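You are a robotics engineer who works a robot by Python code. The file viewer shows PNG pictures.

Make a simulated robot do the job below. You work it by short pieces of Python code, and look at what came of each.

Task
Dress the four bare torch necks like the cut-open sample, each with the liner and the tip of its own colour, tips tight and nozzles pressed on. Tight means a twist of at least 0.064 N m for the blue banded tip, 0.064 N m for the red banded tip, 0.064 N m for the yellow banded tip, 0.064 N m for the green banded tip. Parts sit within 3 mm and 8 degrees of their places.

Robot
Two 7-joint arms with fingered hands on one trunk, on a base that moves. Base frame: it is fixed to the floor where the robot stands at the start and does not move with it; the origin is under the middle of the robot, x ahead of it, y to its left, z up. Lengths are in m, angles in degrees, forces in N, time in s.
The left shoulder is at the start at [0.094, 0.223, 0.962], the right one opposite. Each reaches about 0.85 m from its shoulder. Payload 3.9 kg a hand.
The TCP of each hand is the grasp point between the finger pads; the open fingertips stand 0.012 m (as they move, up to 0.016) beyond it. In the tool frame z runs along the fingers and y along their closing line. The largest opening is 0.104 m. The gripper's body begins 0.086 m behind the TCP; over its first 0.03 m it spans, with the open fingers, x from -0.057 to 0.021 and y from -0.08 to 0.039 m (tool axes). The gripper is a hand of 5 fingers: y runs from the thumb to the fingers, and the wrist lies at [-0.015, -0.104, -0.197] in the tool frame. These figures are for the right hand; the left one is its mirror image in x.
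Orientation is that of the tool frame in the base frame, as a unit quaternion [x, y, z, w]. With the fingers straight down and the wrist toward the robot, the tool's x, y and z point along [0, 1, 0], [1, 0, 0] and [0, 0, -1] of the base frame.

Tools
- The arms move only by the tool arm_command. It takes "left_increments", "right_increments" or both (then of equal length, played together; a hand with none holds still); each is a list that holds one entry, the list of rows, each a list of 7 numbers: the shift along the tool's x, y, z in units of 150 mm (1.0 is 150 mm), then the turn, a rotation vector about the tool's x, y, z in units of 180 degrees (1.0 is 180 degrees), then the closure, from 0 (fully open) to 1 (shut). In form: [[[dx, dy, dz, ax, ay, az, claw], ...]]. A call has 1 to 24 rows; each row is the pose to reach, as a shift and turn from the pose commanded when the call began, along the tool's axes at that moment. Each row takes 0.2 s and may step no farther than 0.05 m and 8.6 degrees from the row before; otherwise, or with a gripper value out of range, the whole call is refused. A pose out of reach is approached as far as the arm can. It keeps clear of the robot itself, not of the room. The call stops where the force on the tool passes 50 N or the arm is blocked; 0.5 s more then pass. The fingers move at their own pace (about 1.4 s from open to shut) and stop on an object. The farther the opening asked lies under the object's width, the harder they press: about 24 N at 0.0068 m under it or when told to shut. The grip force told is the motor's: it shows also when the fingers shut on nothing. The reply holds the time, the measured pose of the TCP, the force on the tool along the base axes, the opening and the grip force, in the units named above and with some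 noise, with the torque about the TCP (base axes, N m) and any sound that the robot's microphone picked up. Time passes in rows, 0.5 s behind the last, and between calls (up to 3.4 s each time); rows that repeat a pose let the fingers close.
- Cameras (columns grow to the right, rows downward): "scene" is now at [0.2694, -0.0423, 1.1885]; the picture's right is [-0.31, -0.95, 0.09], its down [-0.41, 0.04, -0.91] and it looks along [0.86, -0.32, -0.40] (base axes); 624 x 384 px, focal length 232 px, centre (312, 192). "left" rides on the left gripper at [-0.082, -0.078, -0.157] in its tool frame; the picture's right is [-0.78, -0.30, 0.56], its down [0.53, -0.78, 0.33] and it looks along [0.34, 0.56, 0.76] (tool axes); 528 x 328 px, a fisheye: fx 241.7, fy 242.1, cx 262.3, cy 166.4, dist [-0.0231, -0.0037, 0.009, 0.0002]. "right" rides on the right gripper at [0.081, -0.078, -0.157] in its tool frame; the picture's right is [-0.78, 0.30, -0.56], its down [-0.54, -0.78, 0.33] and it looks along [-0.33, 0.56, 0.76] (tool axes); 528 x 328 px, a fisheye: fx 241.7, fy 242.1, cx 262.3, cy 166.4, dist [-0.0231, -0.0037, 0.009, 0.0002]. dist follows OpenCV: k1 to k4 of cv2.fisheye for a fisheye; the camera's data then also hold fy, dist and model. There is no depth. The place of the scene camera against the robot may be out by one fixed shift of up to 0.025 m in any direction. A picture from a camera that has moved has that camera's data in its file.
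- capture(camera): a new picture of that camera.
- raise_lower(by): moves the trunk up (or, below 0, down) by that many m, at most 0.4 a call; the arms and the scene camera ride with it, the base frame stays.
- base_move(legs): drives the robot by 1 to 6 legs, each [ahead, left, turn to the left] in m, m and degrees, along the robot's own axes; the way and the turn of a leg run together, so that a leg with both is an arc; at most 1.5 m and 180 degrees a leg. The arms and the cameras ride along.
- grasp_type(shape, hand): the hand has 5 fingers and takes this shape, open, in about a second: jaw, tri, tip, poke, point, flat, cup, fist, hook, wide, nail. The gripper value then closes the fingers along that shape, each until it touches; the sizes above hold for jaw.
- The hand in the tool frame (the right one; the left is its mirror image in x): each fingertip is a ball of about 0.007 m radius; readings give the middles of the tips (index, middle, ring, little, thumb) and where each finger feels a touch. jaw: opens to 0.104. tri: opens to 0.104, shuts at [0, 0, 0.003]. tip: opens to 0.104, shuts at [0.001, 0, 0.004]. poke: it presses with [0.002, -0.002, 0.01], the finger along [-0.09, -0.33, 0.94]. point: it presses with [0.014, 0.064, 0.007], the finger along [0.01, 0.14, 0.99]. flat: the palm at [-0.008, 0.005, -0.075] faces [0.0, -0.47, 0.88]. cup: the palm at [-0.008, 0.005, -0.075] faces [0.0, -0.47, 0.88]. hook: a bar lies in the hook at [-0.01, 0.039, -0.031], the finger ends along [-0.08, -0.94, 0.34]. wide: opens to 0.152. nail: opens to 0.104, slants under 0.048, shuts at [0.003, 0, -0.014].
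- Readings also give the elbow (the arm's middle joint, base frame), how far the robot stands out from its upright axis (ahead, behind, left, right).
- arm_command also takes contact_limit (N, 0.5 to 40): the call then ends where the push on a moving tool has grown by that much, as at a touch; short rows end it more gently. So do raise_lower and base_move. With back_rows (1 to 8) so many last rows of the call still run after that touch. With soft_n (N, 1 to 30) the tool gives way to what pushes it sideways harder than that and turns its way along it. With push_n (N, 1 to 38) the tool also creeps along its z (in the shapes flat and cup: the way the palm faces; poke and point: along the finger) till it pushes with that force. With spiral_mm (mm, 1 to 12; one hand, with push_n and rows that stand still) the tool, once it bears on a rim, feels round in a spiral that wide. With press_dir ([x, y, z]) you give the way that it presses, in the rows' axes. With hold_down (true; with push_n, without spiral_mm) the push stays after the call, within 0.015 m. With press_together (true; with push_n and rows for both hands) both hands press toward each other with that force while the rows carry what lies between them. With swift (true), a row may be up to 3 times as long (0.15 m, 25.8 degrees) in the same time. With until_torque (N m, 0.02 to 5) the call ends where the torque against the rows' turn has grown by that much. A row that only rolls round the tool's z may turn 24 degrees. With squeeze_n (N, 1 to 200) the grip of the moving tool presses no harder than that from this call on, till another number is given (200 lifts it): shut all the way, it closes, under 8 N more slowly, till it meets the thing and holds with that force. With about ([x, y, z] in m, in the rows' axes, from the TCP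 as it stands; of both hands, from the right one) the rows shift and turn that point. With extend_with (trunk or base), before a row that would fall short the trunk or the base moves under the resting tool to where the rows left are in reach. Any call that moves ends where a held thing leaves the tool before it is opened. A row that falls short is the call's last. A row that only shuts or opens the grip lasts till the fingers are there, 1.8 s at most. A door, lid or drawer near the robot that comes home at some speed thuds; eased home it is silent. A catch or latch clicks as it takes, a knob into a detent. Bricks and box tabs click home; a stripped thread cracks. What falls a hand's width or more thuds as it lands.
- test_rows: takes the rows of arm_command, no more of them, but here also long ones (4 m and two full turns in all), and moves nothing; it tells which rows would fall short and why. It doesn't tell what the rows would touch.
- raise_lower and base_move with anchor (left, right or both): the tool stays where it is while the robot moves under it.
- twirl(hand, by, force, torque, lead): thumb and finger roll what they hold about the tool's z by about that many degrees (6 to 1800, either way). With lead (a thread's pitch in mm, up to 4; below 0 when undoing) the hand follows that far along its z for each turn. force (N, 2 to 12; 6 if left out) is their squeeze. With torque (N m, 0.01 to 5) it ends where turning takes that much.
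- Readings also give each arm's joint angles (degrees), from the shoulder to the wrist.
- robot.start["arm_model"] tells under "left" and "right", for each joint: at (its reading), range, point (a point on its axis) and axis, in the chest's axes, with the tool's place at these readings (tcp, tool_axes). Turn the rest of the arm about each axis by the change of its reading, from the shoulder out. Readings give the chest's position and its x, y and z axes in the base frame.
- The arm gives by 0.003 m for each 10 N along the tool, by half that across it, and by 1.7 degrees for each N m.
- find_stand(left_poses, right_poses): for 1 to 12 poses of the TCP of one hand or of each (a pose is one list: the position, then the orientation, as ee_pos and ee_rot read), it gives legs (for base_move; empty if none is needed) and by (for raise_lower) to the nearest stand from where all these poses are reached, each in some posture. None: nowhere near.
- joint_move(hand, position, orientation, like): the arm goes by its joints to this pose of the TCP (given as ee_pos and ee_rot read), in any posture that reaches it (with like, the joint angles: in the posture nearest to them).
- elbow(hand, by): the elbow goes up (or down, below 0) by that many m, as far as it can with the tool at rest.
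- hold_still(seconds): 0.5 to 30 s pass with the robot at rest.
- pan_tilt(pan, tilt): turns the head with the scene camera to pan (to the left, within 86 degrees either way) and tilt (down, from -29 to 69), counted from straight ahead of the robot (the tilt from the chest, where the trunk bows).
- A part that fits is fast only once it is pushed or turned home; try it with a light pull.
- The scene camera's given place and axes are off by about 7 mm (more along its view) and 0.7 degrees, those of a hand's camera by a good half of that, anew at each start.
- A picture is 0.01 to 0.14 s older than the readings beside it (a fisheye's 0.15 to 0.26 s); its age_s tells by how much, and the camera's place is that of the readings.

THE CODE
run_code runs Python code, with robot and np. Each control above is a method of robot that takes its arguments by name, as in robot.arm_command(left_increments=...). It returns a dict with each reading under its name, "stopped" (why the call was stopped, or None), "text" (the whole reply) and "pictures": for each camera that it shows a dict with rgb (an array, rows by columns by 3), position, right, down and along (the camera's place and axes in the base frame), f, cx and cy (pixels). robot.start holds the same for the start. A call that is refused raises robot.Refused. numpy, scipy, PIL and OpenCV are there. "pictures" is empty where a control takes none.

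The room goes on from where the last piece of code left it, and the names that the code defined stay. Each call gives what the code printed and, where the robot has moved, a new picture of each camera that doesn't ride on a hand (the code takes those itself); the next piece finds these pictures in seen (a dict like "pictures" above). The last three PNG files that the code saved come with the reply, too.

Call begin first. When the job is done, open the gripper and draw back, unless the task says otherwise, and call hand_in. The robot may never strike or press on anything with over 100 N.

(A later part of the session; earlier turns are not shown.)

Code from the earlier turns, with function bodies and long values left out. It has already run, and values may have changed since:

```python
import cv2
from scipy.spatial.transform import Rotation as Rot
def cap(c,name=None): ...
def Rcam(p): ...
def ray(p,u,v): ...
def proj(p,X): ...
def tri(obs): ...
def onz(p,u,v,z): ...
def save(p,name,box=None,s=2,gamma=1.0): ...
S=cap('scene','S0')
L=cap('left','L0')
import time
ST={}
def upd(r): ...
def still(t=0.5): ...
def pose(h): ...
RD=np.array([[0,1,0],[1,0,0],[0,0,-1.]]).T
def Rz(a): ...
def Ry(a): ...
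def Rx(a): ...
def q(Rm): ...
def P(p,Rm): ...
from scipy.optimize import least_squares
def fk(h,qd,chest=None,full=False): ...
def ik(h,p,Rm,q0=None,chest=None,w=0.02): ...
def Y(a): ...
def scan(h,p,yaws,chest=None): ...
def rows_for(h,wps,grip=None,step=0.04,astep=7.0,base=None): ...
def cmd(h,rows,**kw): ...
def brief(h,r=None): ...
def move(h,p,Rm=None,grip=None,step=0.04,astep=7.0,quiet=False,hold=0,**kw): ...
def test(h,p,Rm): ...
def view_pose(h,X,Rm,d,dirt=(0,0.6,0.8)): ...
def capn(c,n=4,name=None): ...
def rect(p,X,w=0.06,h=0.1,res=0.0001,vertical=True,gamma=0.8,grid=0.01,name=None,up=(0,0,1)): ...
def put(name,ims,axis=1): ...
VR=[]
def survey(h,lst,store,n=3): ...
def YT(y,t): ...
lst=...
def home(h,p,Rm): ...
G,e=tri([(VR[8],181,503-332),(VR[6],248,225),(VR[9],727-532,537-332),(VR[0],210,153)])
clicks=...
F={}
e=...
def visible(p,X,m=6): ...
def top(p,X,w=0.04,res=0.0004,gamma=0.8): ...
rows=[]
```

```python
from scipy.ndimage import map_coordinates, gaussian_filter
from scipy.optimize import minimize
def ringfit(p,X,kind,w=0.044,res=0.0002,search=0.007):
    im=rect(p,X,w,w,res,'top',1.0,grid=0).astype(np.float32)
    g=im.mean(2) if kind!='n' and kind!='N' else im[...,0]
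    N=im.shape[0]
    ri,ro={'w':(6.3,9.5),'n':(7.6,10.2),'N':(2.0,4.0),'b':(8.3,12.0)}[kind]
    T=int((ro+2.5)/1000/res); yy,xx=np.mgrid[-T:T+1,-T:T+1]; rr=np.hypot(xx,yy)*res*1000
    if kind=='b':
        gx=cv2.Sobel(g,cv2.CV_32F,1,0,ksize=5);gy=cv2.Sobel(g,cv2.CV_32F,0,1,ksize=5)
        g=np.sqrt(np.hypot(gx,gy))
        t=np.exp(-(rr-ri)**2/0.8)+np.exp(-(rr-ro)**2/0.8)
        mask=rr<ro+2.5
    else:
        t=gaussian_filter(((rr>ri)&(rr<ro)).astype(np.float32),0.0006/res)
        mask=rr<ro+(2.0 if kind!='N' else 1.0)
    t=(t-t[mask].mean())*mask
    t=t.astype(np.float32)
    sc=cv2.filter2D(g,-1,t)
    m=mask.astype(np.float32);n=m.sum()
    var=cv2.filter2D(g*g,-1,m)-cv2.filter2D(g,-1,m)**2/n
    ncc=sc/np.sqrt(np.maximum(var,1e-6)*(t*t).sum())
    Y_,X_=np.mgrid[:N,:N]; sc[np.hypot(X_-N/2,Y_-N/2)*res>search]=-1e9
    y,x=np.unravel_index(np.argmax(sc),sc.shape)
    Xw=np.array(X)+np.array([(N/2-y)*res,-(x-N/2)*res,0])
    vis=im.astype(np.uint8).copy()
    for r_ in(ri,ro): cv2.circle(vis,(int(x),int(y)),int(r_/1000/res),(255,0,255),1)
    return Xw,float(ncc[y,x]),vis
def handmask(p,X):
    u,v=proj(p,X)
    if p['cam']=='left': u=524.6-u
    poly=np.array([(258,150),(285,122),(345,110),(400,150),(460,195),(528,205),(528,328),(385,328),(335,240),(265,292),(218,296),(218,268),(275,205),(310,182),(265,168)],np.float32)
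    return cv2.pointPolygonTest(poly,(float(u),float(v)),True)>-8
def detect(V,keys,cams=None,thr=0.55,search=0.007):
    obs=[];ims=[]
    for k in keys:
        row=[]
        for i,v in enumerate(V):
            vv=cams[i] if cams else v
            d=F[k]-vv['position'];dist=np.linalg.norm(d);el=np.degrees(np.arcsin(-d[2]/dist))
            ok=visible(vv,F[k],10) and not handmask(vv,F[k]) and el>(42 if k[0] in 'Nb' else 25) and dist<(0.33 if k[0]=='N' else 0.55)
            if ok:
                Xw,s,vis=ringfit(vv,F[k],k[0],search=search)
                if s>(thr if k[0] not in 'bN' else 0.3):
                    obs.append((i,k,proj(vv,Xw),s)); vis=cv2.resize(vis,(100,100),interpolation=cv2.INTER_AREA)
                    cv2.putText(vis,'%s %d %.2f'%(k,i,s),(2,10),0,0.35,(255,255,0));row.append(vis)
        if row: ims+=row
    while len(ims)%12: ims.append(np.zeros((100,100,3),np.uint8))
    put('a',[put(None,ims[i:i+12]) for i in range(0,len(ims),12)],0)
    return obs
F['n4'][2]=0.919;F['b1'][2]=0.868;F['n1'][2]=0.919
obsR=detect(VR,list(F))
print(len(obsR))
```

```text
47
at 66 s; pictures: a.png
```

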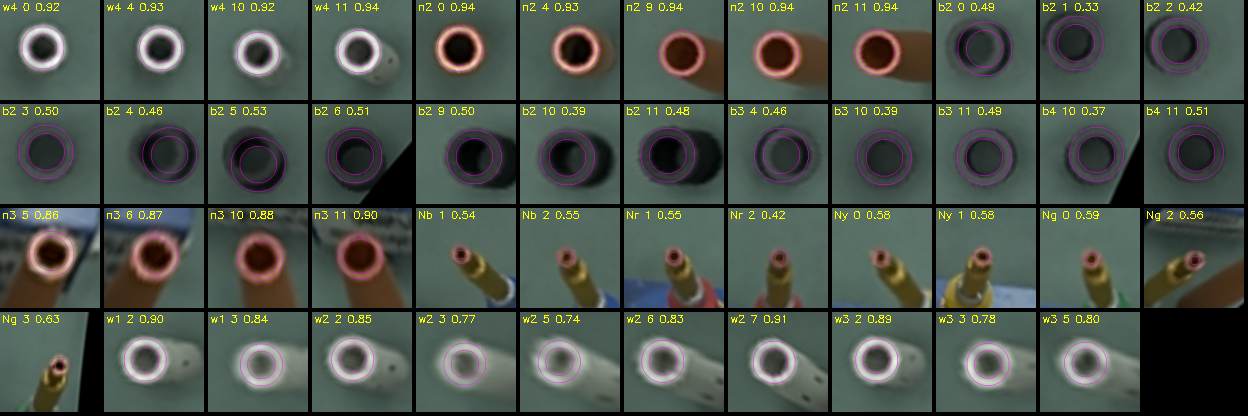

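```python
def rays_cam(p,uv):
    uv=np.asarray(uv,float)
    if p.get('model')=='fisheye':
        x=(uv[...,0]-p['cx'])/p['f']; y=(uv[...,1]-p['cy'])/p['fy']
        td=np.maximum(np.hypot(x,y),1e-9); th=td.copy(); k=p['dist']
        for i in range(15): th=td/(1+k[0]*th**2+k[1]*th**4+k[2]*th**6+k[3]*th**8)
        return np.stack([x/td*np.sin(th),y/td*np.sin(th),np.cos(th)],-1)
    d=np.stack([(uv[...,0]-p['cx'])/p['f'],(uv[...,1]-p['cy'])/p['f'],np.ones(uv.shape[:-1])],-1)
    return d/np.linalg.norm(d,axis=-1,keepdims=True)
def orth(M):
    u,s,vt=np.linalg.svd(M);return u@vt
def sift(v):
    g=cv2.cvtColor(v['rgb'],cv2.COLOR_RGB2GRAY); g=(255*(g/255.)**0.7).astype(np.uint8)
    m=np.zeros_like(g);cv2.circle(m,(262,166),252,255,-1)
    poly=np.array([(252,150),(280,116),(345,104),(400,144),(460,190),(528,198),(528,328),(380,328),(335,250),(265,298),(212,300),(212,264),(270,200),(300,182),(260,172)],np.int32)
    if v['cam']=='left': poly[:,0]=525-poly[:,0]
    cv2.fillPoly(m,[poly],0)
    kp,de=cv2.SIFT_create(contrastThreshold=0.015,enable_precise_upscale=True).detectAndCompute(g,m)
    return np.array([k.pt for k in kp]),de
def matches(V):
    fe=[sift(v) for v in V];out=[]
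    for i in range(len(V)):
        for j in range(i+1,len(V)):
            ms=cv2.BFMatcher().knnMatch(fe[i][1],fe[j][1],k=2)
            ms=[m for m,n in ms if m.distance<0.75*n.distance]
            if not ms: continue
            a=rays_cam(V[i],fe[i][0][[m.queryIdx for m in ms]]);b=rays_cam(V[j],fe[j][0][[m.trainIdx for m in ms]])
            A=a@Rcam(V[i]).T;B=b@Rcam(V[j]).T;t=V[j]['position']-V[i]['position']
            e=epi(A,B,t)
            ok=np.abs(e)<0.03
            if ok.sum()>=3: out.append((i,j,a[ok],b[ok]))
    return out
def epi(A,B,t):
    t=t/np.linalg.norm(t)
    na=np.cross(t,A);nb=np.cross(t,B)
    return (na*B).sum(1)/np.sqrt((na*na).sum(1)+(nb*nb).sum(1)+1e-9)
def BA(V,obs,MM,src='cam',sig_p=None,sig_r=0.1):
    keys=sorted({o[1] for o in obs if sum(1 for z in obs if z[1]==o[1])>=2}); obs=[o for o in obs if o[1] in keys]
    if src=='cam': base=[(v['position'],orth(Rcam(v))) for v in V]
    else:
        t0=np.mean([v['tool'][1].T@(v['position']-v['tool'][0]) for v in V],0);R0=orth(np.sum([v['tool'][1].T@Rcam(v) for v in V],0))
        base=[(v['tool'][0]+v['tool'][1]@t0,v['tool'][1]@R0) for v in V]
    dirs=[rays_cam(V[o[0]],o[2]) for o in obs]
    nk=len(keys)
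    def cams(x):
        dR=Rot.from_rotvec(x[3:6]*1e-3).as_matrix();C=[]
        for i,(p,Rm) in enumerate(base):
            pp=p+Rm@x[:3]*1e-3;RR=Rm@dR
            if sig_p:
                y=x[6+3*nk+6*i:12+3*nk+6*i]*1e-3;pp=pp+y[:3];RR=Rot.from_rotvec(y[3:]).as_matrix()@RR
            C.append((pp,RR))
        return C
    def f(x,split=False):
        C=cams(x);r1=[];r2=[]
        for o,d in zip(obs,dirs):
            X=x[6+3*keys.index(o[1]):][:3]*1e-3;p,Rm=C[o[0]]
            c=Rm.T@(X-p);c/=np.linalg.norm(c);r1+=list((c-d)*242)
        for i,j,a,b in MM: r2+=list(epi(a@C[i][1].T,b@C[j][1].T,C[j][0]-C[i][0])*242)
        if split: return np.array(r1),np.array(r2)
        r3=(x[6+3*nk:].reshape(-1,6)/np.r_[[sig_p]*3,[sig_r*17.45]*3]).ravel() if sig_p else []
        return np.r_[np.array(r1)/0.2,np.array(r2)/0.5,r3]
    x0=np.r_[np.zeros(6),np.ravel([F[k] for k in keys])*1000,np.zeros(6*len(V) if sig_p else 0)]
    s=least_squares(f,x0,loss='soft_l1',f_scale=1.5,max_nfev=40)
    r1,r2=f(s.x,True)
    cov=np.linalg.pinv(s.jac.T@s.jac)
    print(src,sig_p,'mount',s.x[:6].round(2),'+-',np.sqrt(np.diag(cov))[:6].round(2),'ring rms px',np.sqrt((r1**2).sum()/len(obs)).round(3),'sift med',np.median(abs(r2)).round(3) if len(r2) else None,len(r2))
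    return s.x,{k:s.x[6+3*i:9+3*i]/1000 for i,k in enumerate(keys)},cams(s.x)
MR=matches(VR);print(len(MR),sum(len(m[2]) for m in MR))
oR=[o for o in obsR if o[1][0]!='b']
for src,sp in(('cam',None),('tool',None),('cam',0.7)):
    x,FF,C=BA(VR,oR,MR,src,sp)
    print(FF)
print(x[6+3*len(FF):].reshape(-1,6).round(2))
```

```text
61 1617
cam None mount [-0.23  2.28  2.78 -1.8   9.31  5.02] +- [0.28 0.2  0.19 0.4  0.54 0.37] ring rms px 0.518 sift med 0.539 1617
{'Nb': array([ 0.7184, -0.1941,  1.026 ]), 'Ng': array([ 0.6931, -0.434 ,  1.0254]), 'Nr': array([ 0.7098, -0.2733,  1.0258]), 'Ny': array([ 0.7006, -0.353 ,  1.0268]), 'n2': array([ 0.5593, -0.4637,  0.9156]), 'n3': array([ 0.7467, -0.5616,  0.9172]), 'w1': array([0.5963, 0.0072, 0.8719]), 'w2': array([ 0.6611, -0.0105,  0.872 ]), 'w3': array([ 0.6165, -0.0603,  0.8719]), 'w4': array([ 0.6141, -0.514 ,  0.8741])}
tool None mount [-1.28  2.03  4.88 -1.84 10.09  3.43] +- [0.26 0.19 0.17 0.35 0.53 0.36] ring rms px 0.402 sift med 0.538 1617
{'Nb': array([ 0.7178, -0.1946,  1.0262]), 'Ng': array([ 0.6935, -0.4327,  1.0243]), 'Nr': array([ 0.71  , -0.2729,  1.0249]), 'Ny': array([ 0.7027, -0.3525,  1.0232]), 'n2': array([ 0.5606, -0.4635,  0.9153]), 'n3': array([ 0.7494, -0.5608,  0.9146]), 'w1': array([0.5966, 0.0045, 0.8729]), 'w2': array([ 0.6611, -0.0126,  0.8728]), 'w3': array([ 0.6168, -0.0627,  0.8734]), 'w4': array([ 0.6154, -0.5133,  0.8732])}
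cam 0.7 mount [-0.14  2.38  2.75 -2.9  10.12  4.46] +- [0.68 0.71 0.85 1.41 1.72 1.47] ring rms px 0.222 sift med 0.49 1617
{'Nb': array([ 0.7191, -0.1949,  1.0263]), 'Ng': array([ 0.6921, -0.4344,  1.0271]), 'Nr': array([ 0.7092, -0.2745,  1.0282]), 'Ny': array([ 0.7019, -0.3539,  1.025 ]), 'n2': array([ 0.5593, -0.465 ,  0.9176]), 'n3': array([ 0.7464, -0.5623,  0.9175]), 'w1': array([0.596 , 0.0057, 0.8722]), 'w2': array([ 0.6608, -0.0124,  0.8729]), 'w3': array([ 0.6161, -0.0624,  0.8733]), 'w4': array([ 0.6138, -0.515 ,  0.8762])}
[[-0.82 -0.67 -0.49 -0.91 -0.11  1.03]
 [ 0.16  0.08  0.22 -0.54 -2.6  -1.93]
 [ 0.06 -0.44  1.64 -2.05  0.94  0.92]
 [-0.42  0.62  0.6  -2.23  0.45  0.43]
 [-0.08  0.24 -0.04 -1.42  1.62  0.01]
 [-0.52 -0.37  0.06  1.73  0.4  -1.04]
 [-0.38  0.4  -0.88 -0.68 -1.14  0.15]
 [ 0.59  0.04  1.1  -0.87  0.33  0.36]
 [-0.4  -0.08  0.34 -0.72 -0.71 -2.54]
 [ 0.42 -0.09 -1.25  2.93 -1.26  2.67]
 [ 0.49 -0.38 -0.74  2.28  1.13  0.04]
 [ 1.06  0.74 -0.21 -1.18  1.03 -1.7 ]]
at 66 s; pictures: none, as the robot has not moved
```

```python
out=[];ims=[]
for i in range(14):
    still(2.0 if i<8 else 10.0);p,Rm=pose('right');v=cap('right')
    g=cv2.cvtColor(v['rgb'],cv2.COLOR_RGB2GRAY).astype(np.float32)[40:200,40:240]
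    if i==0:g0=g;p0,R0=p,Rm;v0=v
    sh,_=cv2.phaseCorrelate(g0,g,cv2.createHanningWindow(g.shape[::-1],cv2.CV_32F))
    print(ST['time'],((p-p0)*1000).round(1),Rot.from_matrix(Rm@R0.T).as_rotvec(degrees=True).round(2),((v['position']-v0['position'])*1000).round(1),Rot.from_matrix(orth(Rcam(v))@orth(Rcam(v0)).T).as_rotvec(degrees=True).round(2),np.round(sh,2),ST['chest position'],((fk('right',ST['right_joint angles'])[0]-p)*1000).round(1))
```

```text
67.7 [0. 0. 0.] [0. 0. 0.] [0. 0. 0.] [0. 0. 0.] [0. 0.] [0.1449, -0.2767, 1.1997] [-2.1  3.5  1. ]
69.7 [0. 0. 0.] [0. 0. 0.] [0. 0. 0.] [0. 0. 0.] [-0.06  0.01] [0.1449, -0.2767, 1.1997] [-2.1  3.5  1. ]
71.7 [0. 0. 0.] [0. 0. 0.] [0. 0. 0.] [ 0. -0.  0.] [-0.03 -0.01] [0.1449, -0.2767, 1.1997] [-2.1  3.5  1. ]
73.7 [0. 0. 0.] [0. 0. 0.] [0. 0. 0.] [ 0. -0.  0.] [-0.09 -0.06] [0.1449, -0.2767, 1.1997] [-2.1  3.5  1. ]
75.7 [0. 0. 0.] [0. 0. 0.] [0. 0. 0.] [ 0. -0.  0.] [-0.09  0.02] [0.1449, -0.2767, 1.1997] [-2.1  3.5  1. ]
77.7 [0. 0. 0.] [0. 0. 0.] [0. 0. 0.] [0. 0. 0.] [-0.11  0.02] [0.1449, -0.2767, 1.1997] [-2.1  3.5  1. ]
79.7 [0. 0. 0.] [0. 0. 0.] [0. 0. 0.] [ 0. -0.  0.] [-0.09  0.02] [0.1449, -0.2767, 1.1997] [-2.1  3.5  1. ]
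81.7 [0. 0. 0.] [0. 0. 0.] [0. 0. 0.] [0. 0. 0.] [-0.16  0.03] [0.1449, -0.2767, 1.1997] [-2.1  3.5  1. ]
91.7 [0. 0. 0.] [0. 0. 0.] [0. 0. 0.] [0. 0. 0.] [-0.15 -0.01] [0.1449, -0.2767, 1.1997] [-2.1  3.5  1. ]
101.7 [0. 0. 0.] [0. 0. 0.] [0. 0. 0.] [ 0. -0.  0.] [-0.23 -0.02] [0.1449, -0.2767, 1.1997] [-2.1  3.5  1. ]
111.7 [0. 0. 0.] [0. 0. 0.] [0. 0. 0.] [ 0. -0.  0.] [-0.26 -0.16] [0.1449, -0.2767, 1.1997] [-2.1  3.5  1. ]
121.7 [0. 0. 0.] [0. 0. 0.] [0. 0. 0.] [ 0. -0.  0.] [-0.28 -0.06] [0.1449, -0.2767, 1.1997] [-2.1  3.5  1. ]
131.7 [0. 0. 0.] [0. 0. 0.] [0. 0. 0.] [0. 0. 0.] [-0.21 -0.1 ] [0.1449, -0.2767, 1.1997] [-2.1  3.5  1. ]
141.7 [0. 0. 0.] [0. 0. 0.] [0. 0. 0.] [0. 0. 0.] [-0.23 -0.07] [0.1449, -0.2767, 1.1997] [-2.1  3.5  1. ]
at 142 s; pictures: scene
```

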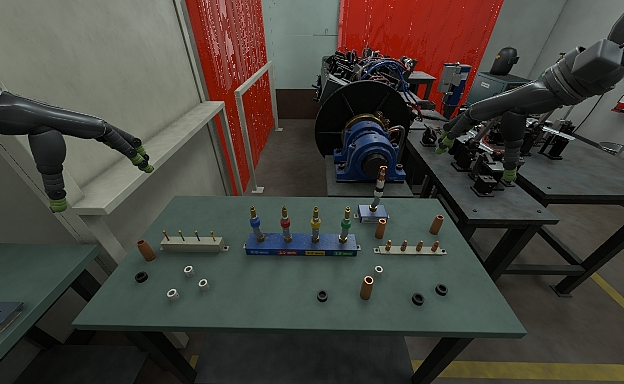

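```python
S1=cap('scene','S1')
print('shelf near',tri([(S,93,176),(S1,100,207)]),'far',tri([(S,203.5,114),(S1,224,101)]),'wall near',tri([(S,37,175),(S1,57,207)]))
print(tri([(S,203.5,114),(L,408/2,37/2),(S1,224,101)]))
VL=[]
lst=[((0.62,-0.02,1.10),Y(-35)),((0.66,0.06,1.0),Y(-20)),((0.78,0.09,1.02),Y(-10)),((0.70,-0.0,1.02),Y(-60))]
survey('left',lst,VL)
put('a',[put(None,[v['rgb'] for v in VL[i:i+2]]) for i in (0,2)],0);
```

```text
shelf near (array([0.8306, 0.2353, 0.9902]), [6.2, 6.2]) far (array([1.8785, 0.1148, 0.9936]), [0.5, 0.5]) wall near (array([0.8154, 0.3162, 1.0051]), [13.4, 13.4])
(array([1.7674, 0.1015, 1.0024]), [5.7, 26.2, 23.4])
0 left p=[ 0.6187 -0.0198  1.1009] tilt=0.2 yaw=-35.1 F=[0.0, 0.5, -0.2] w=0.1036 gf=0.0 stop=None [78.9, 76.5, -56.5, 117.0, 90.0, -74.0, 11.4]
1 left p=[0.6597 0.0612 0.9983] tilt=0.3 yaw=-19.8 F=[-0.6, -1.0, -0.2] w=0.1036 gf=0.0 stop=None [65.9, 81.9, -62.6, 109.4, 78.5, -57.3, 15.0]
left p=[0.7796 0.0867 1.0217] tilt=0.1 yaw=-10.1 F=[0.2, -0.3, 0.0] w=0.1036 gf=0.1 stop=None err 3.7
2 left p=[0.781  0.0863 1.0212] tilt=0.2 yaw=-10.1 F=[-0.5, -1.0, -0.1] w=0.1036 gf=0.0 stop=None [78.0, 64.1, -66.4, 81.7, 74.8, -64.0, 12.3]
3 left p=[0.7011 0.0012 1.018 ] tilt=0.2 yaw=-60.0 F=[-1.2, -0.1, -0.3] w=0.1036 gf=0.0 stop=None [75.2, 65.4, -63.4, 88.3, 103.7, -70.5, -35.2]
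at 151 s; pictures: scene, a.png
```

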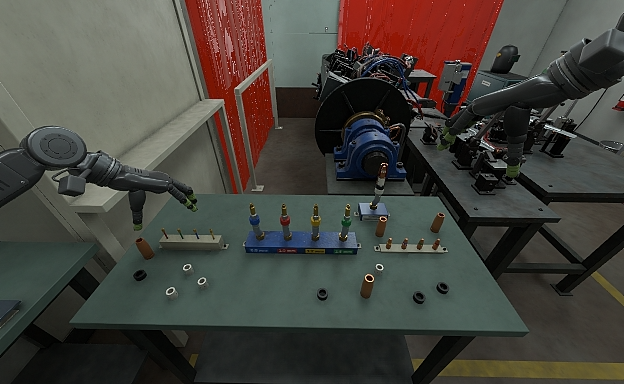

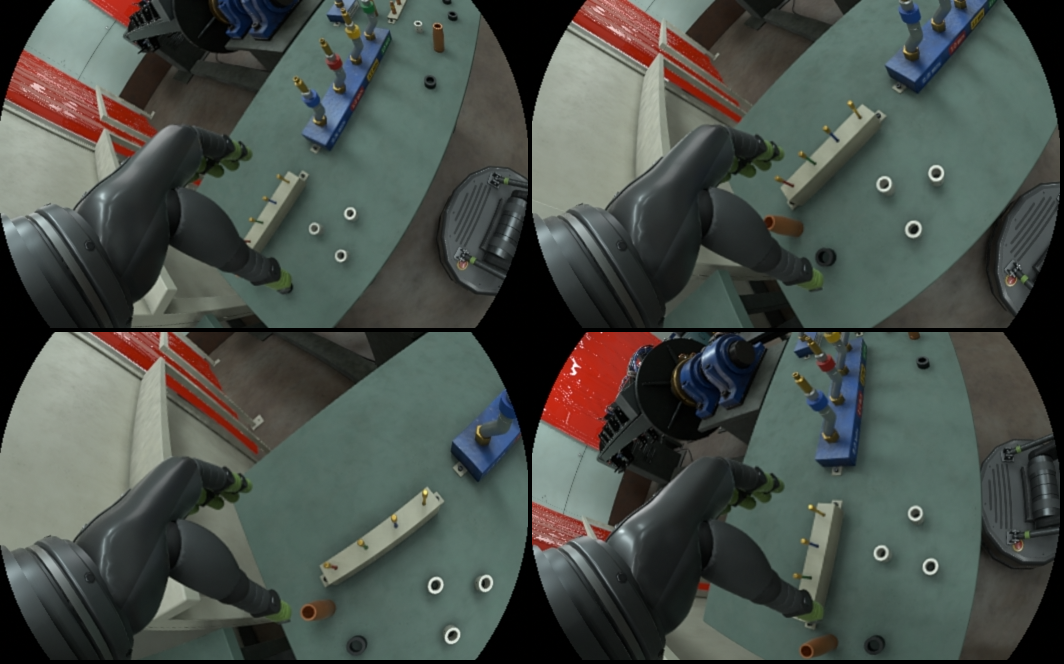

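```python
r=move('left',(0.68,-0.02,1.11),Y(-50),quiet=True)
lst=[((0.68,-0.12,1.09),Y(-30)),((0.70,-0.20,1.08),Y(5)),((0.69,-0.30,1.08),Y(-35)),((0.66,-0.22,1.08),Y(-85)),((0.64,-0.05,1.08),Y(-85)),((0.68,-0.10,1.08),YT(-20,22)),((0.72,0.06,1.0),YT(-15,22)),((0.72,0.03,1.0),Y(20))]
survey('left',lst,VL)
put('b',[put(None,[v['rgb'] for v in VL[i:i+2]]) for i in (4,6,8,10)],0);
r=move('left',(0.62,-0.02,1.12),Y(-35),quiet=True)
obsL=detect(VL,[k for k in F if k[0]!='b'],search=0.009)
```

```text
4 left p=[ 0.6804 -0.1217  1.0904] tilt=0.1 yaw=-30.3 F=[0.3, 0.0, -0.5] w=0.1036 gf=0.1 stop=None [86.9, 55.9, -66.6, 109.1, 76.5, -76.5, 28.0]
5 left p=[ 0.6989 -0.1991  1.0787] tilt=0.2 yaw=5.1 F=[0.2, 0.3, 0.6] w=0.1036 gf=0.0 stop=None [91.0, 35.4, -74.2, 105.0, 57.1, -96.7, 73.8]
6 left p=[ 0.6923 -0.2978  1.0791] tilt=0.4 yaw=-35.1 F=[0.2, 0.0, 0.0] w=0.1036 gf=0.1 stop=None [89.2, 28.5, -72.4, 97.8, 66.8, -77.6, 38.8]
7 left p=[ 0.6599 -0.2224  1.0798] tilt=0.0 yaw=-84.6 F=[-0.3, -0.1, -0.5] w=0.1036 gf=0.0 stop=None [83.2, 39.3, -62.8, 92.3, 101.0, -78.9, -26.9]
8 left p=[ 0.6411 -0.0488  1.0805] tilt=0.3 yaw=-85.1 F=[0.3, -0.6, 0.2] w=0.1036 gf=0.1 stop=None [77.8, 61.6, -56.0, 94.1, 112.0, -86.4, -45.2]
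9 left p=[ 0.6783 -0.1008  1.0789] tilt=21.8 yaw=-20.1 F=[0.2, -0.1, -0.3] w=0.1036 gf=0.0 stop=None [66.3, 68.0, -56.6, 126.9, 47.7, -59.9, 48.4]
10 left p=[0.7202 0.0593 0.9995] tilt=21.8 yaw=-14.9 F=[-0.2, -0.5, 0.3] w=0.1036 gf=0.1 stop=None [53.3, 82.9, -59.5, 109.4, 54.5, -30.1, 34.1]
11 left p=[0.7205 0.0305 1.0021] tilt=0.2 yaw=19.8 F=[-0.6, -0.2, 0.2] w=0.1036 gf=0.0 stop=None [66.3, 62.3, -58.7, 105.4, 48.0, -84.5, 62.8]
at 175 s; pictures: scene, b.png, a.png
```

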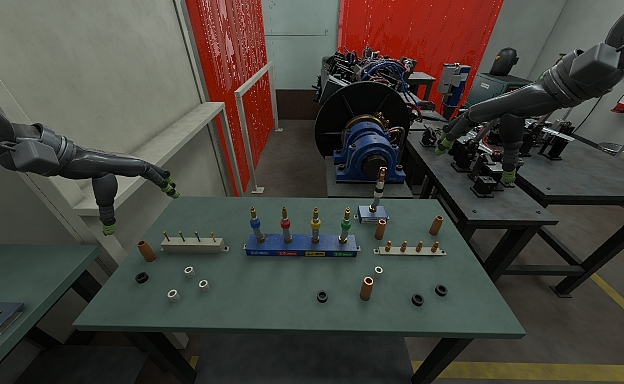

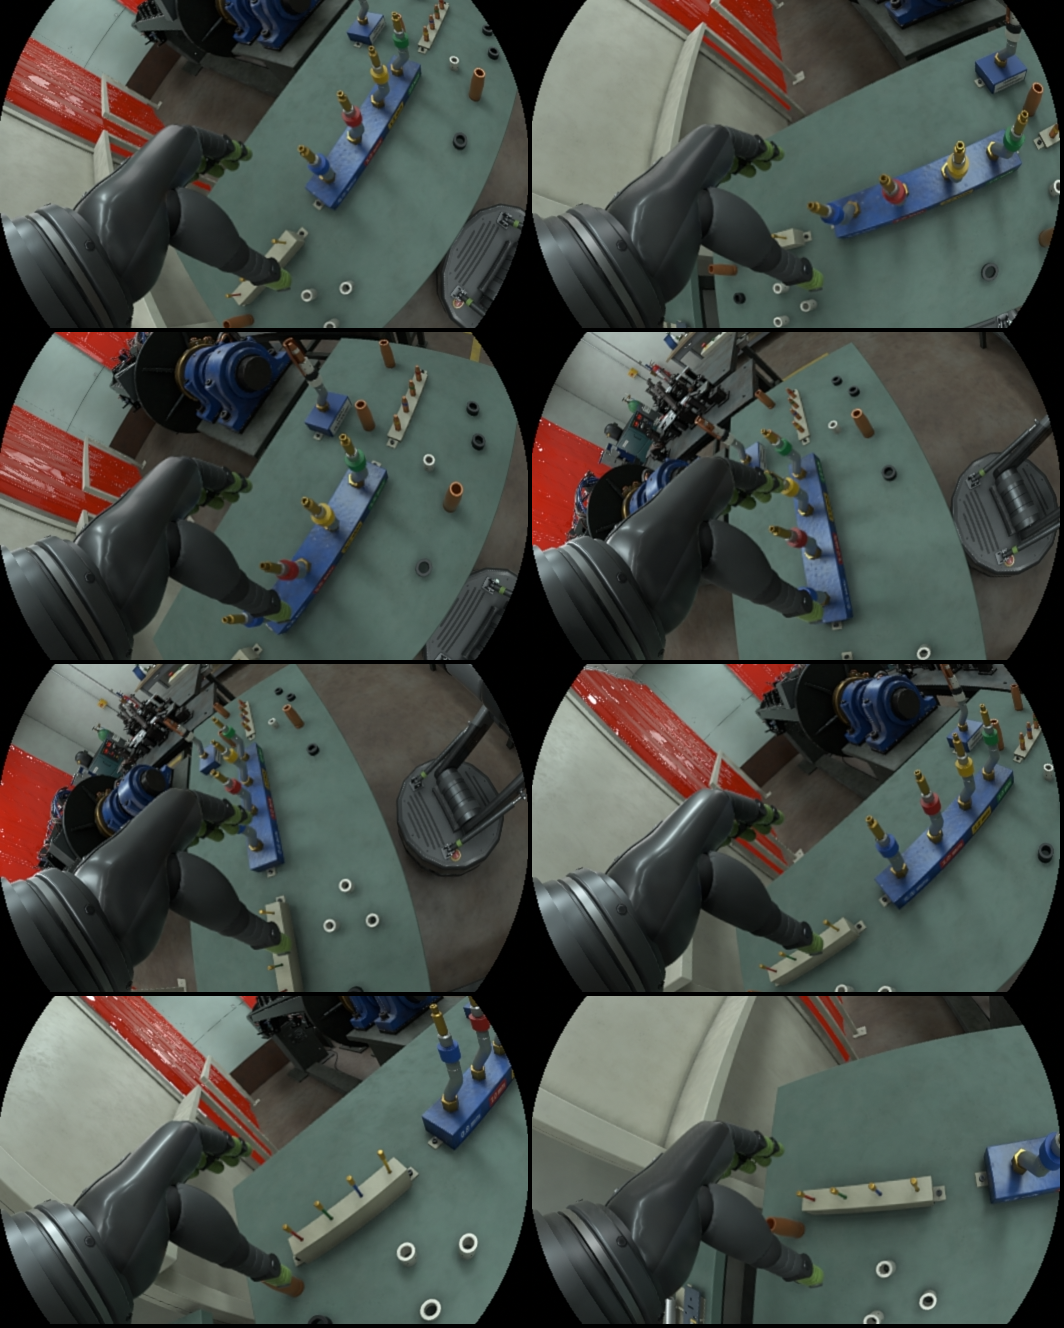

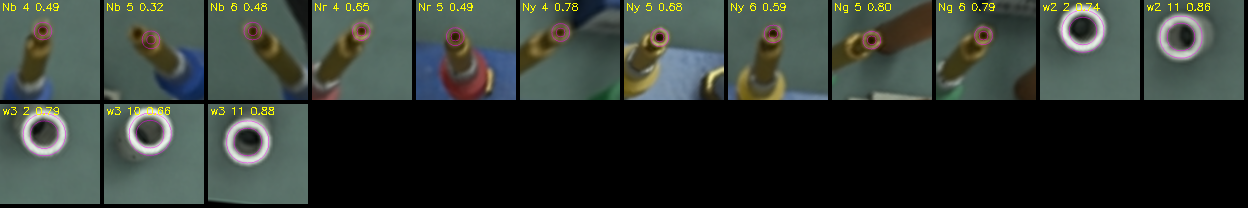

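```python
x,FF,C=BA(VR,oR,MR,'cam',0.7); F.update(FF)
MOUNT={'right':x[:6].copy(),'left':np.zeros(6)}
def corr(v,m=None):
    m=MOUNT[v['cam']] if m is None else m
    w=dict(v);Rm=orth(Rcam(v));w['position']=v['position']+Rm@m[:3]*1e-3
    Rm=Rm@Rot.from_rotvec(m[3:6]*1e-3).as_matrix();w['right'],w['down'],w['along']=Rm.T
    return w
def ringfit(p,X,kind,w=0.056,res=0.0002,search=0.007):
    im=rect(p,X,w,w,res,'top',1.0,grid=0).astype(np.float32)
    g=im.mean(2) if kind!='n' and kind!='N' else im[...,0]
    N=im.shape[0]
    ri,ro={'w':(6.3,9.5),'n':(7.6,10.2),'N':(2.0,4.0)}[kind]
    T=int((ro+2.5)/1000/res); yy,xx=np.mgrid[-T:T+1,-T:T+1]; rr=np.hypot(xx,yy)*res*1000
    t=gaussian_filter(((rr>ri)&(rr<ro)).astype(np.float32),0.0006/res)
    mask=rr<ro+(2.0 if kind!='N' else 1.0)
    t=((t-t[mask].mean())*mask).astype(np.float32)
    sc=cv2.filter2D(g,-1,t)
    m=mask.astype(np.float32);n=m.sum()
    var=cv2.filter2D(g*g,-1,m)-cv2.filter2D(g,-1,m)**2/n
    ncc=sc/np.sqrt(np.maximum(var,1e-6)*(t*t).sum())
    Y_,X_=np.mgrid[:N,:N]; sc[np.hypot(X_-N/2,Y_-N/2)*res>search]=-1e9
    y,x=np.unravel_index(np.argmax(sc),sc.shape)
    Xw=np.array(X)+np.array([(N/2-y)*res,-(x-N/2)*res,0])
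    vis=im.astype(np.uint8).copy()
    for r_ in(ri,ro): cv2.circle(vis,(int(x),int(y)),int(r_/1000/res),(255,0,255),1)
    return Xw,float(ncc[y,x]),vis
keys=[k for k in F if k[0]!='b']
obsL=detect(VL,keys,search=0.012);ML=matches(VL)
x,FL,C=BA(VL,obsL,ML,'cam',0.7);MOUNT['left']=x[:6].copy()
obsL=detect(VL,keys,[corr(v) for v in VL],search=0.005)
for src,sp in(('cam',None),('tool',None),('tool',0.7),('cam',0.7)):
    x,FL,C=BA(VL,obsL,ML,src,sp)
    print({k:((FL[k]-F[k])*1000).round(1) for k in FL})
MOUNT['left']=x[:6].copy()
```

```text
cam 0.7 mount [-0.14  2.38  2.75 -2.9  10.12  4.46] +- [0.68 0.71 0.85 1.41 1.72 1.47] ring rms px 0.222 sift med 0.49 1617
cam 0.7 mount [ 6.45  1.34 -1.03  2.92  5.35  5.51] +- [0.99 0.82 1.34 1.36 1.51 1.61] ring rms px 0.559 sift med 0.315 2132
cam None mount [ 5.81  0.77 -1.43  0.37  4.32  1.2 ] +- [0.26 0.25 0.27 0.45 0.48 0.4 ] ring rms px 0.767 sift med 0.439 2132
{'Nb': array([-0.2,  2.8, -1.7]), 'Ng': array([ 0.8,  3.2, -2.1]), 'Nr': array([ 0.2,  4. , -0.6]), 'Ny': array([-0.2,  2.8, -0.8]), 'n2': array([-0.4,  4.6,  1.6]), 'w1': array([-0.3,  1.3,  0.2]), 'w2': array([-0.4,  1.7,  0.2]), 'w3': array([-0.4,  2.1,  0.3])}
tool None mount [ 5.   -1.13 -1.56  2.3   8.33  4.53] +- [0.24 0.23 0.25 0.44 0.48 0.4 ] ring rms px 1.14 sift med 0.425 2132
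{'Nb': array([-0. , -0. ,  1.1]), 'Ng': array([-3.8,  7.3,  8.9]), 'Nr': array([-0.7,  0.8,  1. ]), 'Ny': array([-1.9,  1.5,  3.7]), 'n2': array([ 0. ,  1.8, -0.8]), 'w1': array([ 0.3, -0.5,  1.5]), 'w2': array([ 0.6, -0.3,  0.4]), 'w3': array([0.4, 0. , 0.4])}
tool 0.7 mount [6.92 0.06 0.18 4.41 5.83 5.79] +- [1.02 0.9  1.35 1.45 1.52 1.72] ring rms px 0.7 sift med 0.311 2132
{'Nb': array([ 1.7,  0.4, -4.6]), 'Ng': array([-1. ,  2.4,  0.1]), 'Nr': array([ 1.1,  1. , -3.6]), 'Ny': array([ 0. , -0. , -2.5]), 'n2': array([-0.4,  0.9, -3.4]), 'w1': array([ 1. , -0.3,  0.7]), 'w2': array([ 0.8, -0.2,  0.1]), 'w3': array([ 0.8,  0.6, -0.6])}
cam 0.7 mount [ 6.46  1.38 -0.97  2.84  5.36  5.38] +- [0.99 0.83 1.35 1.37 1.51 1.62] ring rms px 0.647 sift med 0.316 2132
{'Nb': array([ 0.9,  2.5, -5. ]), 'Ng': array([-1.2,  3.4, -0.7]), 'Nr': array([ 0.6,  3. , -4. ]), 'Ny': array([-0.3,  1.4, -3.4]), 'n2': array([-1.2,  2. , -3.6]), 'w1': array([-0.6,  1.7,  1.4]), 'w2': array([-0.9,  1.9,  0.9]), 'w3': array([-0.7,  2.6,  0.3])}
at 175 s; pictures: a.png
```

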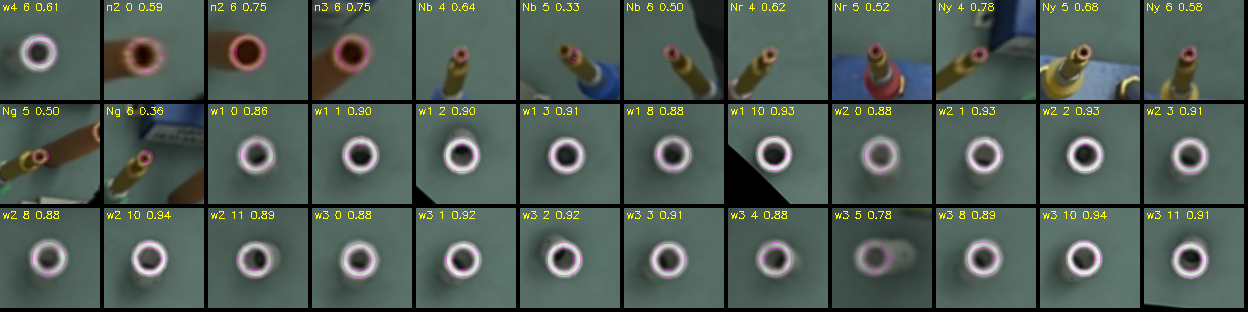

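```python
def lateral(p,X,segs,search=0.004,res=0.0001,ret=False):
    """offset (m, to the picture's right) of a vertical body of revolution from X; segs (z0,z1,r) absolute z"""
    X=np.array(X,float); d=X-p['position']; ex=np.cross(d,[0,0,1.]);ex/=np.linalg.norm(ex)
    offs=np.arange(-search,search+res/2,res); tot=np.zeros(len(offs)); img=p['rgb'].astype(np.float32)
    for z0,z1,r in segs:
        a=np.arange(-r-search-0.003,r+search+0.003,res); z=np.linspace(z0,z1,max(3,int(abs(z1-z0)/0.0005)))
        G=np.zeros((len(z),len(a),3));G[...,:2]=X[:2]+a[None,:,None]*ex[:2];G[...,2]=z[:,None]
        uv=proj(p,G).astype(np.float32); im=np.sqrt(np.maximum(cv2.remap(img,uv[...,0],uv[...,1],cv2.INTER_CUBIC),0)+4)
        pr=gaussian_filter(im.mean(0),(3,0)); g=np.linalg.norm(np.gradient(pr,axis=0),axis=1)
        l=np.interp(offs-r,a,g);rr=np.interp(offs+r,a,g)
        tot+=np.sqrt(l*rr)*np.sqrt(abs(z1-z0))
    i=np.argmax(tot)
    return offs[i],ex,tot[i]/max(np.median(tot),1e-9)
def necksegs(zt): return [(zt-0.030,zt-0.014,0.006),(zt-0.063,zt-0.050,0.013)]
ALL=VR+VL
ims=[];bear=[]
for i,v in enumerate(ALL):
    w=corr(v)
    for k in('Nb','Nr','Ny','Ng'):
        X=F[k].copy();X[2]=1.026
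        d=X-w['position'];el=np.degrees(np.arcsin(-d[2]/np.linalg.norm(d)))
        if all(visible(w,X+[0,0,dz],10) and not handmask(w,X+[0,0,dz]) for dz in(0,-0.03,-0.065)) and np.linalg.norm(d)<0.33 and el<66:
            o1,ex,s1=lateral(w,X,necksegs(1.026)[:1]);o2,ex,s2=lateral(w,X,necksegs(1.026)[1:])
            print(i,k,round(el),round(np.linalg.norm(d),2),round(o1*1000,1),round(o2*1000,1),round(s1,1),round(s2,1))
            if abs(o1-o2)<0.001:
                bear.append((i,k,rays_cam(w,proj(w,X+ex*o1+[0,0,-0.022]))));bear.append((i,k,rays_cam(w,proj(w,X+ex*o2+[0,0,-0.056]))))
```

```text
0 Ny 50 0.3 -0.1 -0.0 4.1 1.9
0 Ng 58 0.27 -0.6 -0.6 3.5 2.4
1 Nb 52 0.28 -1.3 -0.8 7.0 2.4
1 Nr 62 0.25 -0.9 0.4 3.6 2.6
1 Ny 64 0.24 -0.1 -0.5 2.8 2.7
2 Nb 53 0.27 -1.0 -0.7 5.2 2.7
2 Nr 58 0.26 -0.9 -1.0 4.6 2.6
2 Ng 47 0.3 -0.6 -0.5 3.1 5.7
3 Nr 50 0.29 0.9 1.0 3.6 1.7
5 Nr 24 0.31 0.1 0.2 4.6 2.6
6 Nr 26 0.29 0.2 -0.0 6.7 3.5
6 Ny 29 0.26 -0.0 0.2 8.1 2.2
7 Nb 26 0.27 -1.1 -0.9 6.0 4.6
7 Nr 27 0.25 -0.5 -0.4 6.6 4.3
8 Nr 15 0.3 -1.0 -1.0 9.5 3.2
8 Ny 18 0.25 -1.8 -1.7 3.4 2.7
8 Ng 20 0.22 -2.1 -2.0 3.4 10.5
9 Ng 30 0.29 -0.0 -0.0 5.4 5.1
10 Ng 42 0.32 -0.6 -1.8 4.6 1.7
15 Nb 29 0.3 -0.3 -0.3 4.2 3.8
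16 Nb 54 0.27 -2.0 -1.7 3.6 2.1
16 Nr 49 0.29 -2.1 -2.1 4.5 2.8
16 Ny 42 0.33 -0.0 0.1 3.3 2.0
17 Nb 58 0.25 -2.9 -1.5 3.5 2.0
17 Ny 65 0.23 -1.4 -2.2 3.0 3.2
17 Ng 53 0.26 -1.1 -0.7 1.6 1.7
18 Ny 57 0.25 -2.1 -2.5 4.9 2.3
18 Ng 52 0.26 -1.5 -1.4 2.1 1.5
21 Nb 39 0.26 -2.3 -2.2 7.3 4.2
21 Nr 36 0.29 -2.3 -2.3 7.9 4.8
21 Ny 30 0.33 -0.5 -0.4 1.8 1.6
at 175 s; pictures: none, as the robot has not moved
```

```python
from scipy.sparse import lil_matrix
obsA=[(i,k,uv) for i,k,uv,s in obsR if k[0]!='b' and (k[0]!='N' or s>0.53)]+[(i+12,k,uv) for i,k,uv,s in obsL if s>(0.7 if k[0]!='N' else 0.57)]
MA=MR+[(i+12,j+12,a,b) for i,j,a,b in ML]
def JBA(src='cam',sp=0.7,sr=0.1,wsift=1.0):
    keys=sorted({o[1] for o in obsA}|{o[1] for o in bear});nk=len(keys)
    base=[]
    for V in(VR,VL):
        if src=='cam': base+=[(v['position'],orth(Rcam(v))) for v in V]
        else:
            t0=np.mean([v['tool'][1].T@(v['position']-v['tool'][0]) for v in V],0);R0=orth(np.sum([v['tool'][1].T@Rcam(v) for v in V],0))
            base+=[(v['tool'][0]+v['tool'][1]@t0,v['tool'][1]@R0) for v in V]
    dirs=[rays_cam(ALL[o[0]],o[2]) for o in obsA]
    def cams(x):
        C=[]
        for i,(p,Rm) in enumerate(base):
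            m=x[:6] if i<12 else x[6:12]
            y=x[12+3*nk+6*i:18+3*nk+6*i]*1e-3
            C.append((p+Rm@m[:3]*1e-3+y[:3],Rot.from_rotvec(y[3:]).as_matrix()@Rm@Rot.from_rotvec(m[3:]*1e-3).as_matrix()))
        return C
    def f(x,split=False):
        C=cams(x);r1=[];r2=[];r4=[];PT={k:x[12+3*i:15+3*i]*1e-3 for i,k in enumerate(keys)}
        for o,d in zip(obsA,dirs):
            p,Rm=C[o[0]];c=Rm.T@(PT[o[1]]-p);c/=np.linalg.norm(c);r1+=list((c-d)*242*(0.5 if o[1][0]=='N' else 1))
        for i,k,d in bear:
            p,Rm=C[i];w=Rm@d;n=np.cross(w,[0,0,1.]);n/=np.linalg.norm(n);r4.append(n@(PT[k]-p)*1000)
        for i,j,a,b in MA: r2+=list(epi(a@C[i][1].T,b@C[j][1].T,C[j][0]-C[i][0])*242)
        if split: return np.array(r1),np.array(r2),np.array(r4)
        r3=(x[12+3*nk:].reshape(-1,6)/np.r_[[sp]*3,[sr*17.45]*3]).ravel()
        r5=[]
        for c in'Nwn':
            z=np.array([PT[k][2] for k in keys if k[0]==c])*1000;r5+=list((z-z.mean())/0.2)
        N=np.array([PT[k][:2] for k in('Nb','Nr','Ny','Ng')])*1000;r5+=list(np.diff(N,2,axis=0).ravel()/0.2)
        return np.r_[np.array(r1)/0.2,np.array(r2)/0.8*wsift,r3,np.array(r4)/0.25,r5]
    x0=np.r_[MOUNT['right'],MOUNT['left'],np.ravel([F[k] for k in keys])*1000,np.zeros(6*24)]
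    s=least_squares(f,x0,loss='soft_l1',f_scale=2,max_nfev=15)
    r1,r2,r4=f(s.x,True);cov=np.linalg.pinv(s.jac.T@s.jac);y=s.x[12+3*nk:].reshape(-1,6)
    print(src,'cost',round(s.cost,1),'\nmount',s.x[:12].round(2),'\n+-',np.sqrt(np.diag(cov))[:12].round(2),'ring',np.sqrt((r1**2).sum()/len(obsA)).round(3),'bear',r4.std().round(2),'view noise',y.std(0).round(2))
    return s.x,{k:s.x[12+3*i:15+3*i]/1000 for i,k in enumerate(keys)},cams(s.x)
t=time.time()
xc,Fc,Cc=JBA('cam');print(Fc);print(time.time()-t)
xt,Ft,Ct=JBA('tool');print(Ft)
```

```text
cam cost 5012.1 
mount [-0.44  1.92  2.59 -2.01  9.39  5.77  5.93  0.13 -1.96  2.46  4.82  4.49] 
+- [0.61 0.58 0.65 1.17 1.18 1.02 0.63 0.52 0.7  1.13 1.32 1.16] ring 0.174 bear 0.15 view noise [0.57 0.55 0.56 1.47 1.19 1.23]
{'Nb': array([ 0.7187, -0.1932,  1.0259]), 'Ng': array([ 0.692 , -0.4327,  1.026 ]), 'Nr': array([ 0.7099, -0.2729,  1.0259]), 'Ny': array([ 0.701 , -0.3527,  1.0259]), 'n2': array([ 0.5589, -0.4634,  0.9161]), 'n3': array([ 0.7474, -0.5614,  0.9162]), 'w1': array([0.5957, 0.0067, 0.8737]), 'w2': array([ 0.6605, -0.0111,  0.8738]), 'w3': array([ 0.6158, -0.0606,  0.8738]), 'w4': array([ 0.6139, -0.5136,  0.8738])}
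39.11359429359436
tool cost 5026.6 
mount [-1.08  2.39  4.55 -2.72 11.19  5.71  6.53 -0.55  0.34  3.17  4.99  5.  ] 
+- [0.61 0.55 0.66 1.2  1.19 1.03 0.63 0.55 0.7  1.16 1.31 1.16] ring 0.171 bear 0.16 view noise [0.69 0.48 0.71 1.46 1.74 1.52]
{'Nb': array([ 0.7198, -0.1942,  1.0249]), 'Ng': array([ 0.6929, -0.4329,  1.025 ]), 'Nr': array([ 0.7109, -0.2736,  1.0249]), 'Ny': array([ 0.702 , -0.3531,  1.0248]), 'n2': array([ 0.5604, -0.4633,  0.9152]), 'n3': array([ 0.7482, -0.5614,  0.9152]), 'w1': array([0.5975, 0.0053, 0.8726]), 'w2': array([ 0.6621, -0.0126,  0.8727]), 'w3': array([ 0.6175, -0.0619,  0.8727]), 'w4': array([ 0.6151, -0.5134,  0.8727])}
at 175 s; pictures: none, as the robot has not moved
```

```python
F.update(Ft)
TM={}
for h,V,m in(('right',VR,xt[:6]),('left',VL,xt[6:12])):
    t0=np.mean([v['tool'][1].T@(v['position']-v['tool'][0]) for v in V],0);R0=orth(np.sum([v['tool'][1].T@Rcam(v) for v in V],0))
    TM[h]=(t0+R0@m[:3]*1e-3,R0@Rot.from_rotvec(m[3:]*1e-3).as_matrix());print(h,TM[h])
MOUNT={'right':xc[:6].copy(),'left':xc[6:12].copy()}
def setcam(v,p,Rm):
    w=dict(v);w['position']=np.array(p);w['right'],w['down'],w['along']=Rm.T;return w
def look(h,n=4):
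    v=capn(h,n);p,Rm=v['tool'];w=setcam(v,p+Rm@TM[h][0],Rm@TM[h][1]);w['raw']=v;return w
W=[setcam(v,*c) for v,c in zip(ALL,Ct)]
lin={'y':[(22,381,158),(14,426,161),(13,319,104),(23,383,185)],'b':[(22,350,183),(14,395,186),(13,295,128),(23,341,189)],'g':[(22,317,208),(14,361,210),(13,272,153),(23,302,195)],'r':[(22,285,231),(14,329,233),(13,247,179),(23,268,198)]}
for k,o in lin.items():
    F['L'+k],e=tri([(W[i],u,v) for i,u,v in o]);print(k,F['L'+k],e)
put('a',[rect(W[i],F['L'+k]+[0,0,-0.015],0.025,0.06,0.0001) for i,k in((22,'r'),(22,'g'),(22,'b'),(22,'y'),(7,'y'))]);
tp={'y':[(11,175,129),(10,181,231)],'b':[(11,195,161),(10,192,257)],'g':[(11,217,191),(10,203,283)],'r':[(11,239,221),(10,214,307)]}
for k,o in tp.items():
    F['T'+k],e=tri([(W[i],u,v) for i,u,v in o]);print(k,F['T'+k],e)
save(W[11],'b',(140,100,270,260),6)
```

```text
right (array([ 0.0789, -0.0778, -0.1526]), array([[-0.7759, -0.5288, -0.344 ],
       [ 0.2846, -0.7801,  0.5572],
       [-0.563 ,  0.3344,  0.7558]]))
left (array([-0.0866, -0.0804, -0.1546]), array([[-0.775 ,  0.5402,  0.328 ],
       [-0.3029, -0.773 ,  0.5574],
       [ 0.5547,  0.3327,  0.7627]]))
y [ 0.7444 -0.0646  0.9175] [0.7, 0.7, 0.5, 0.7]
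b [ 0.75   -0.0204  0.918 ] [0.7, 0.9, 0.5, 0.9]
g [0.7542 0.0241 0.9189] [1.7, 0.9, 2.4, 0.5]
r [0.7582 0.0686 0.9201] [1.9, 1.0, 1.4, 0.7]
y [ 0.6706 -0.5743  0.9241] [1.8, 1.8]
b [ 0.6792 -0.6139  0.8977] [1.7, 1.7]
g [ 0.6766 -0.6573  0.8943] [0.6, 0.6]
r [ 0.6722 -0.7005  0.8931] [1.4, 1.4]
at 175 s; pictures: a.png, b.png
```

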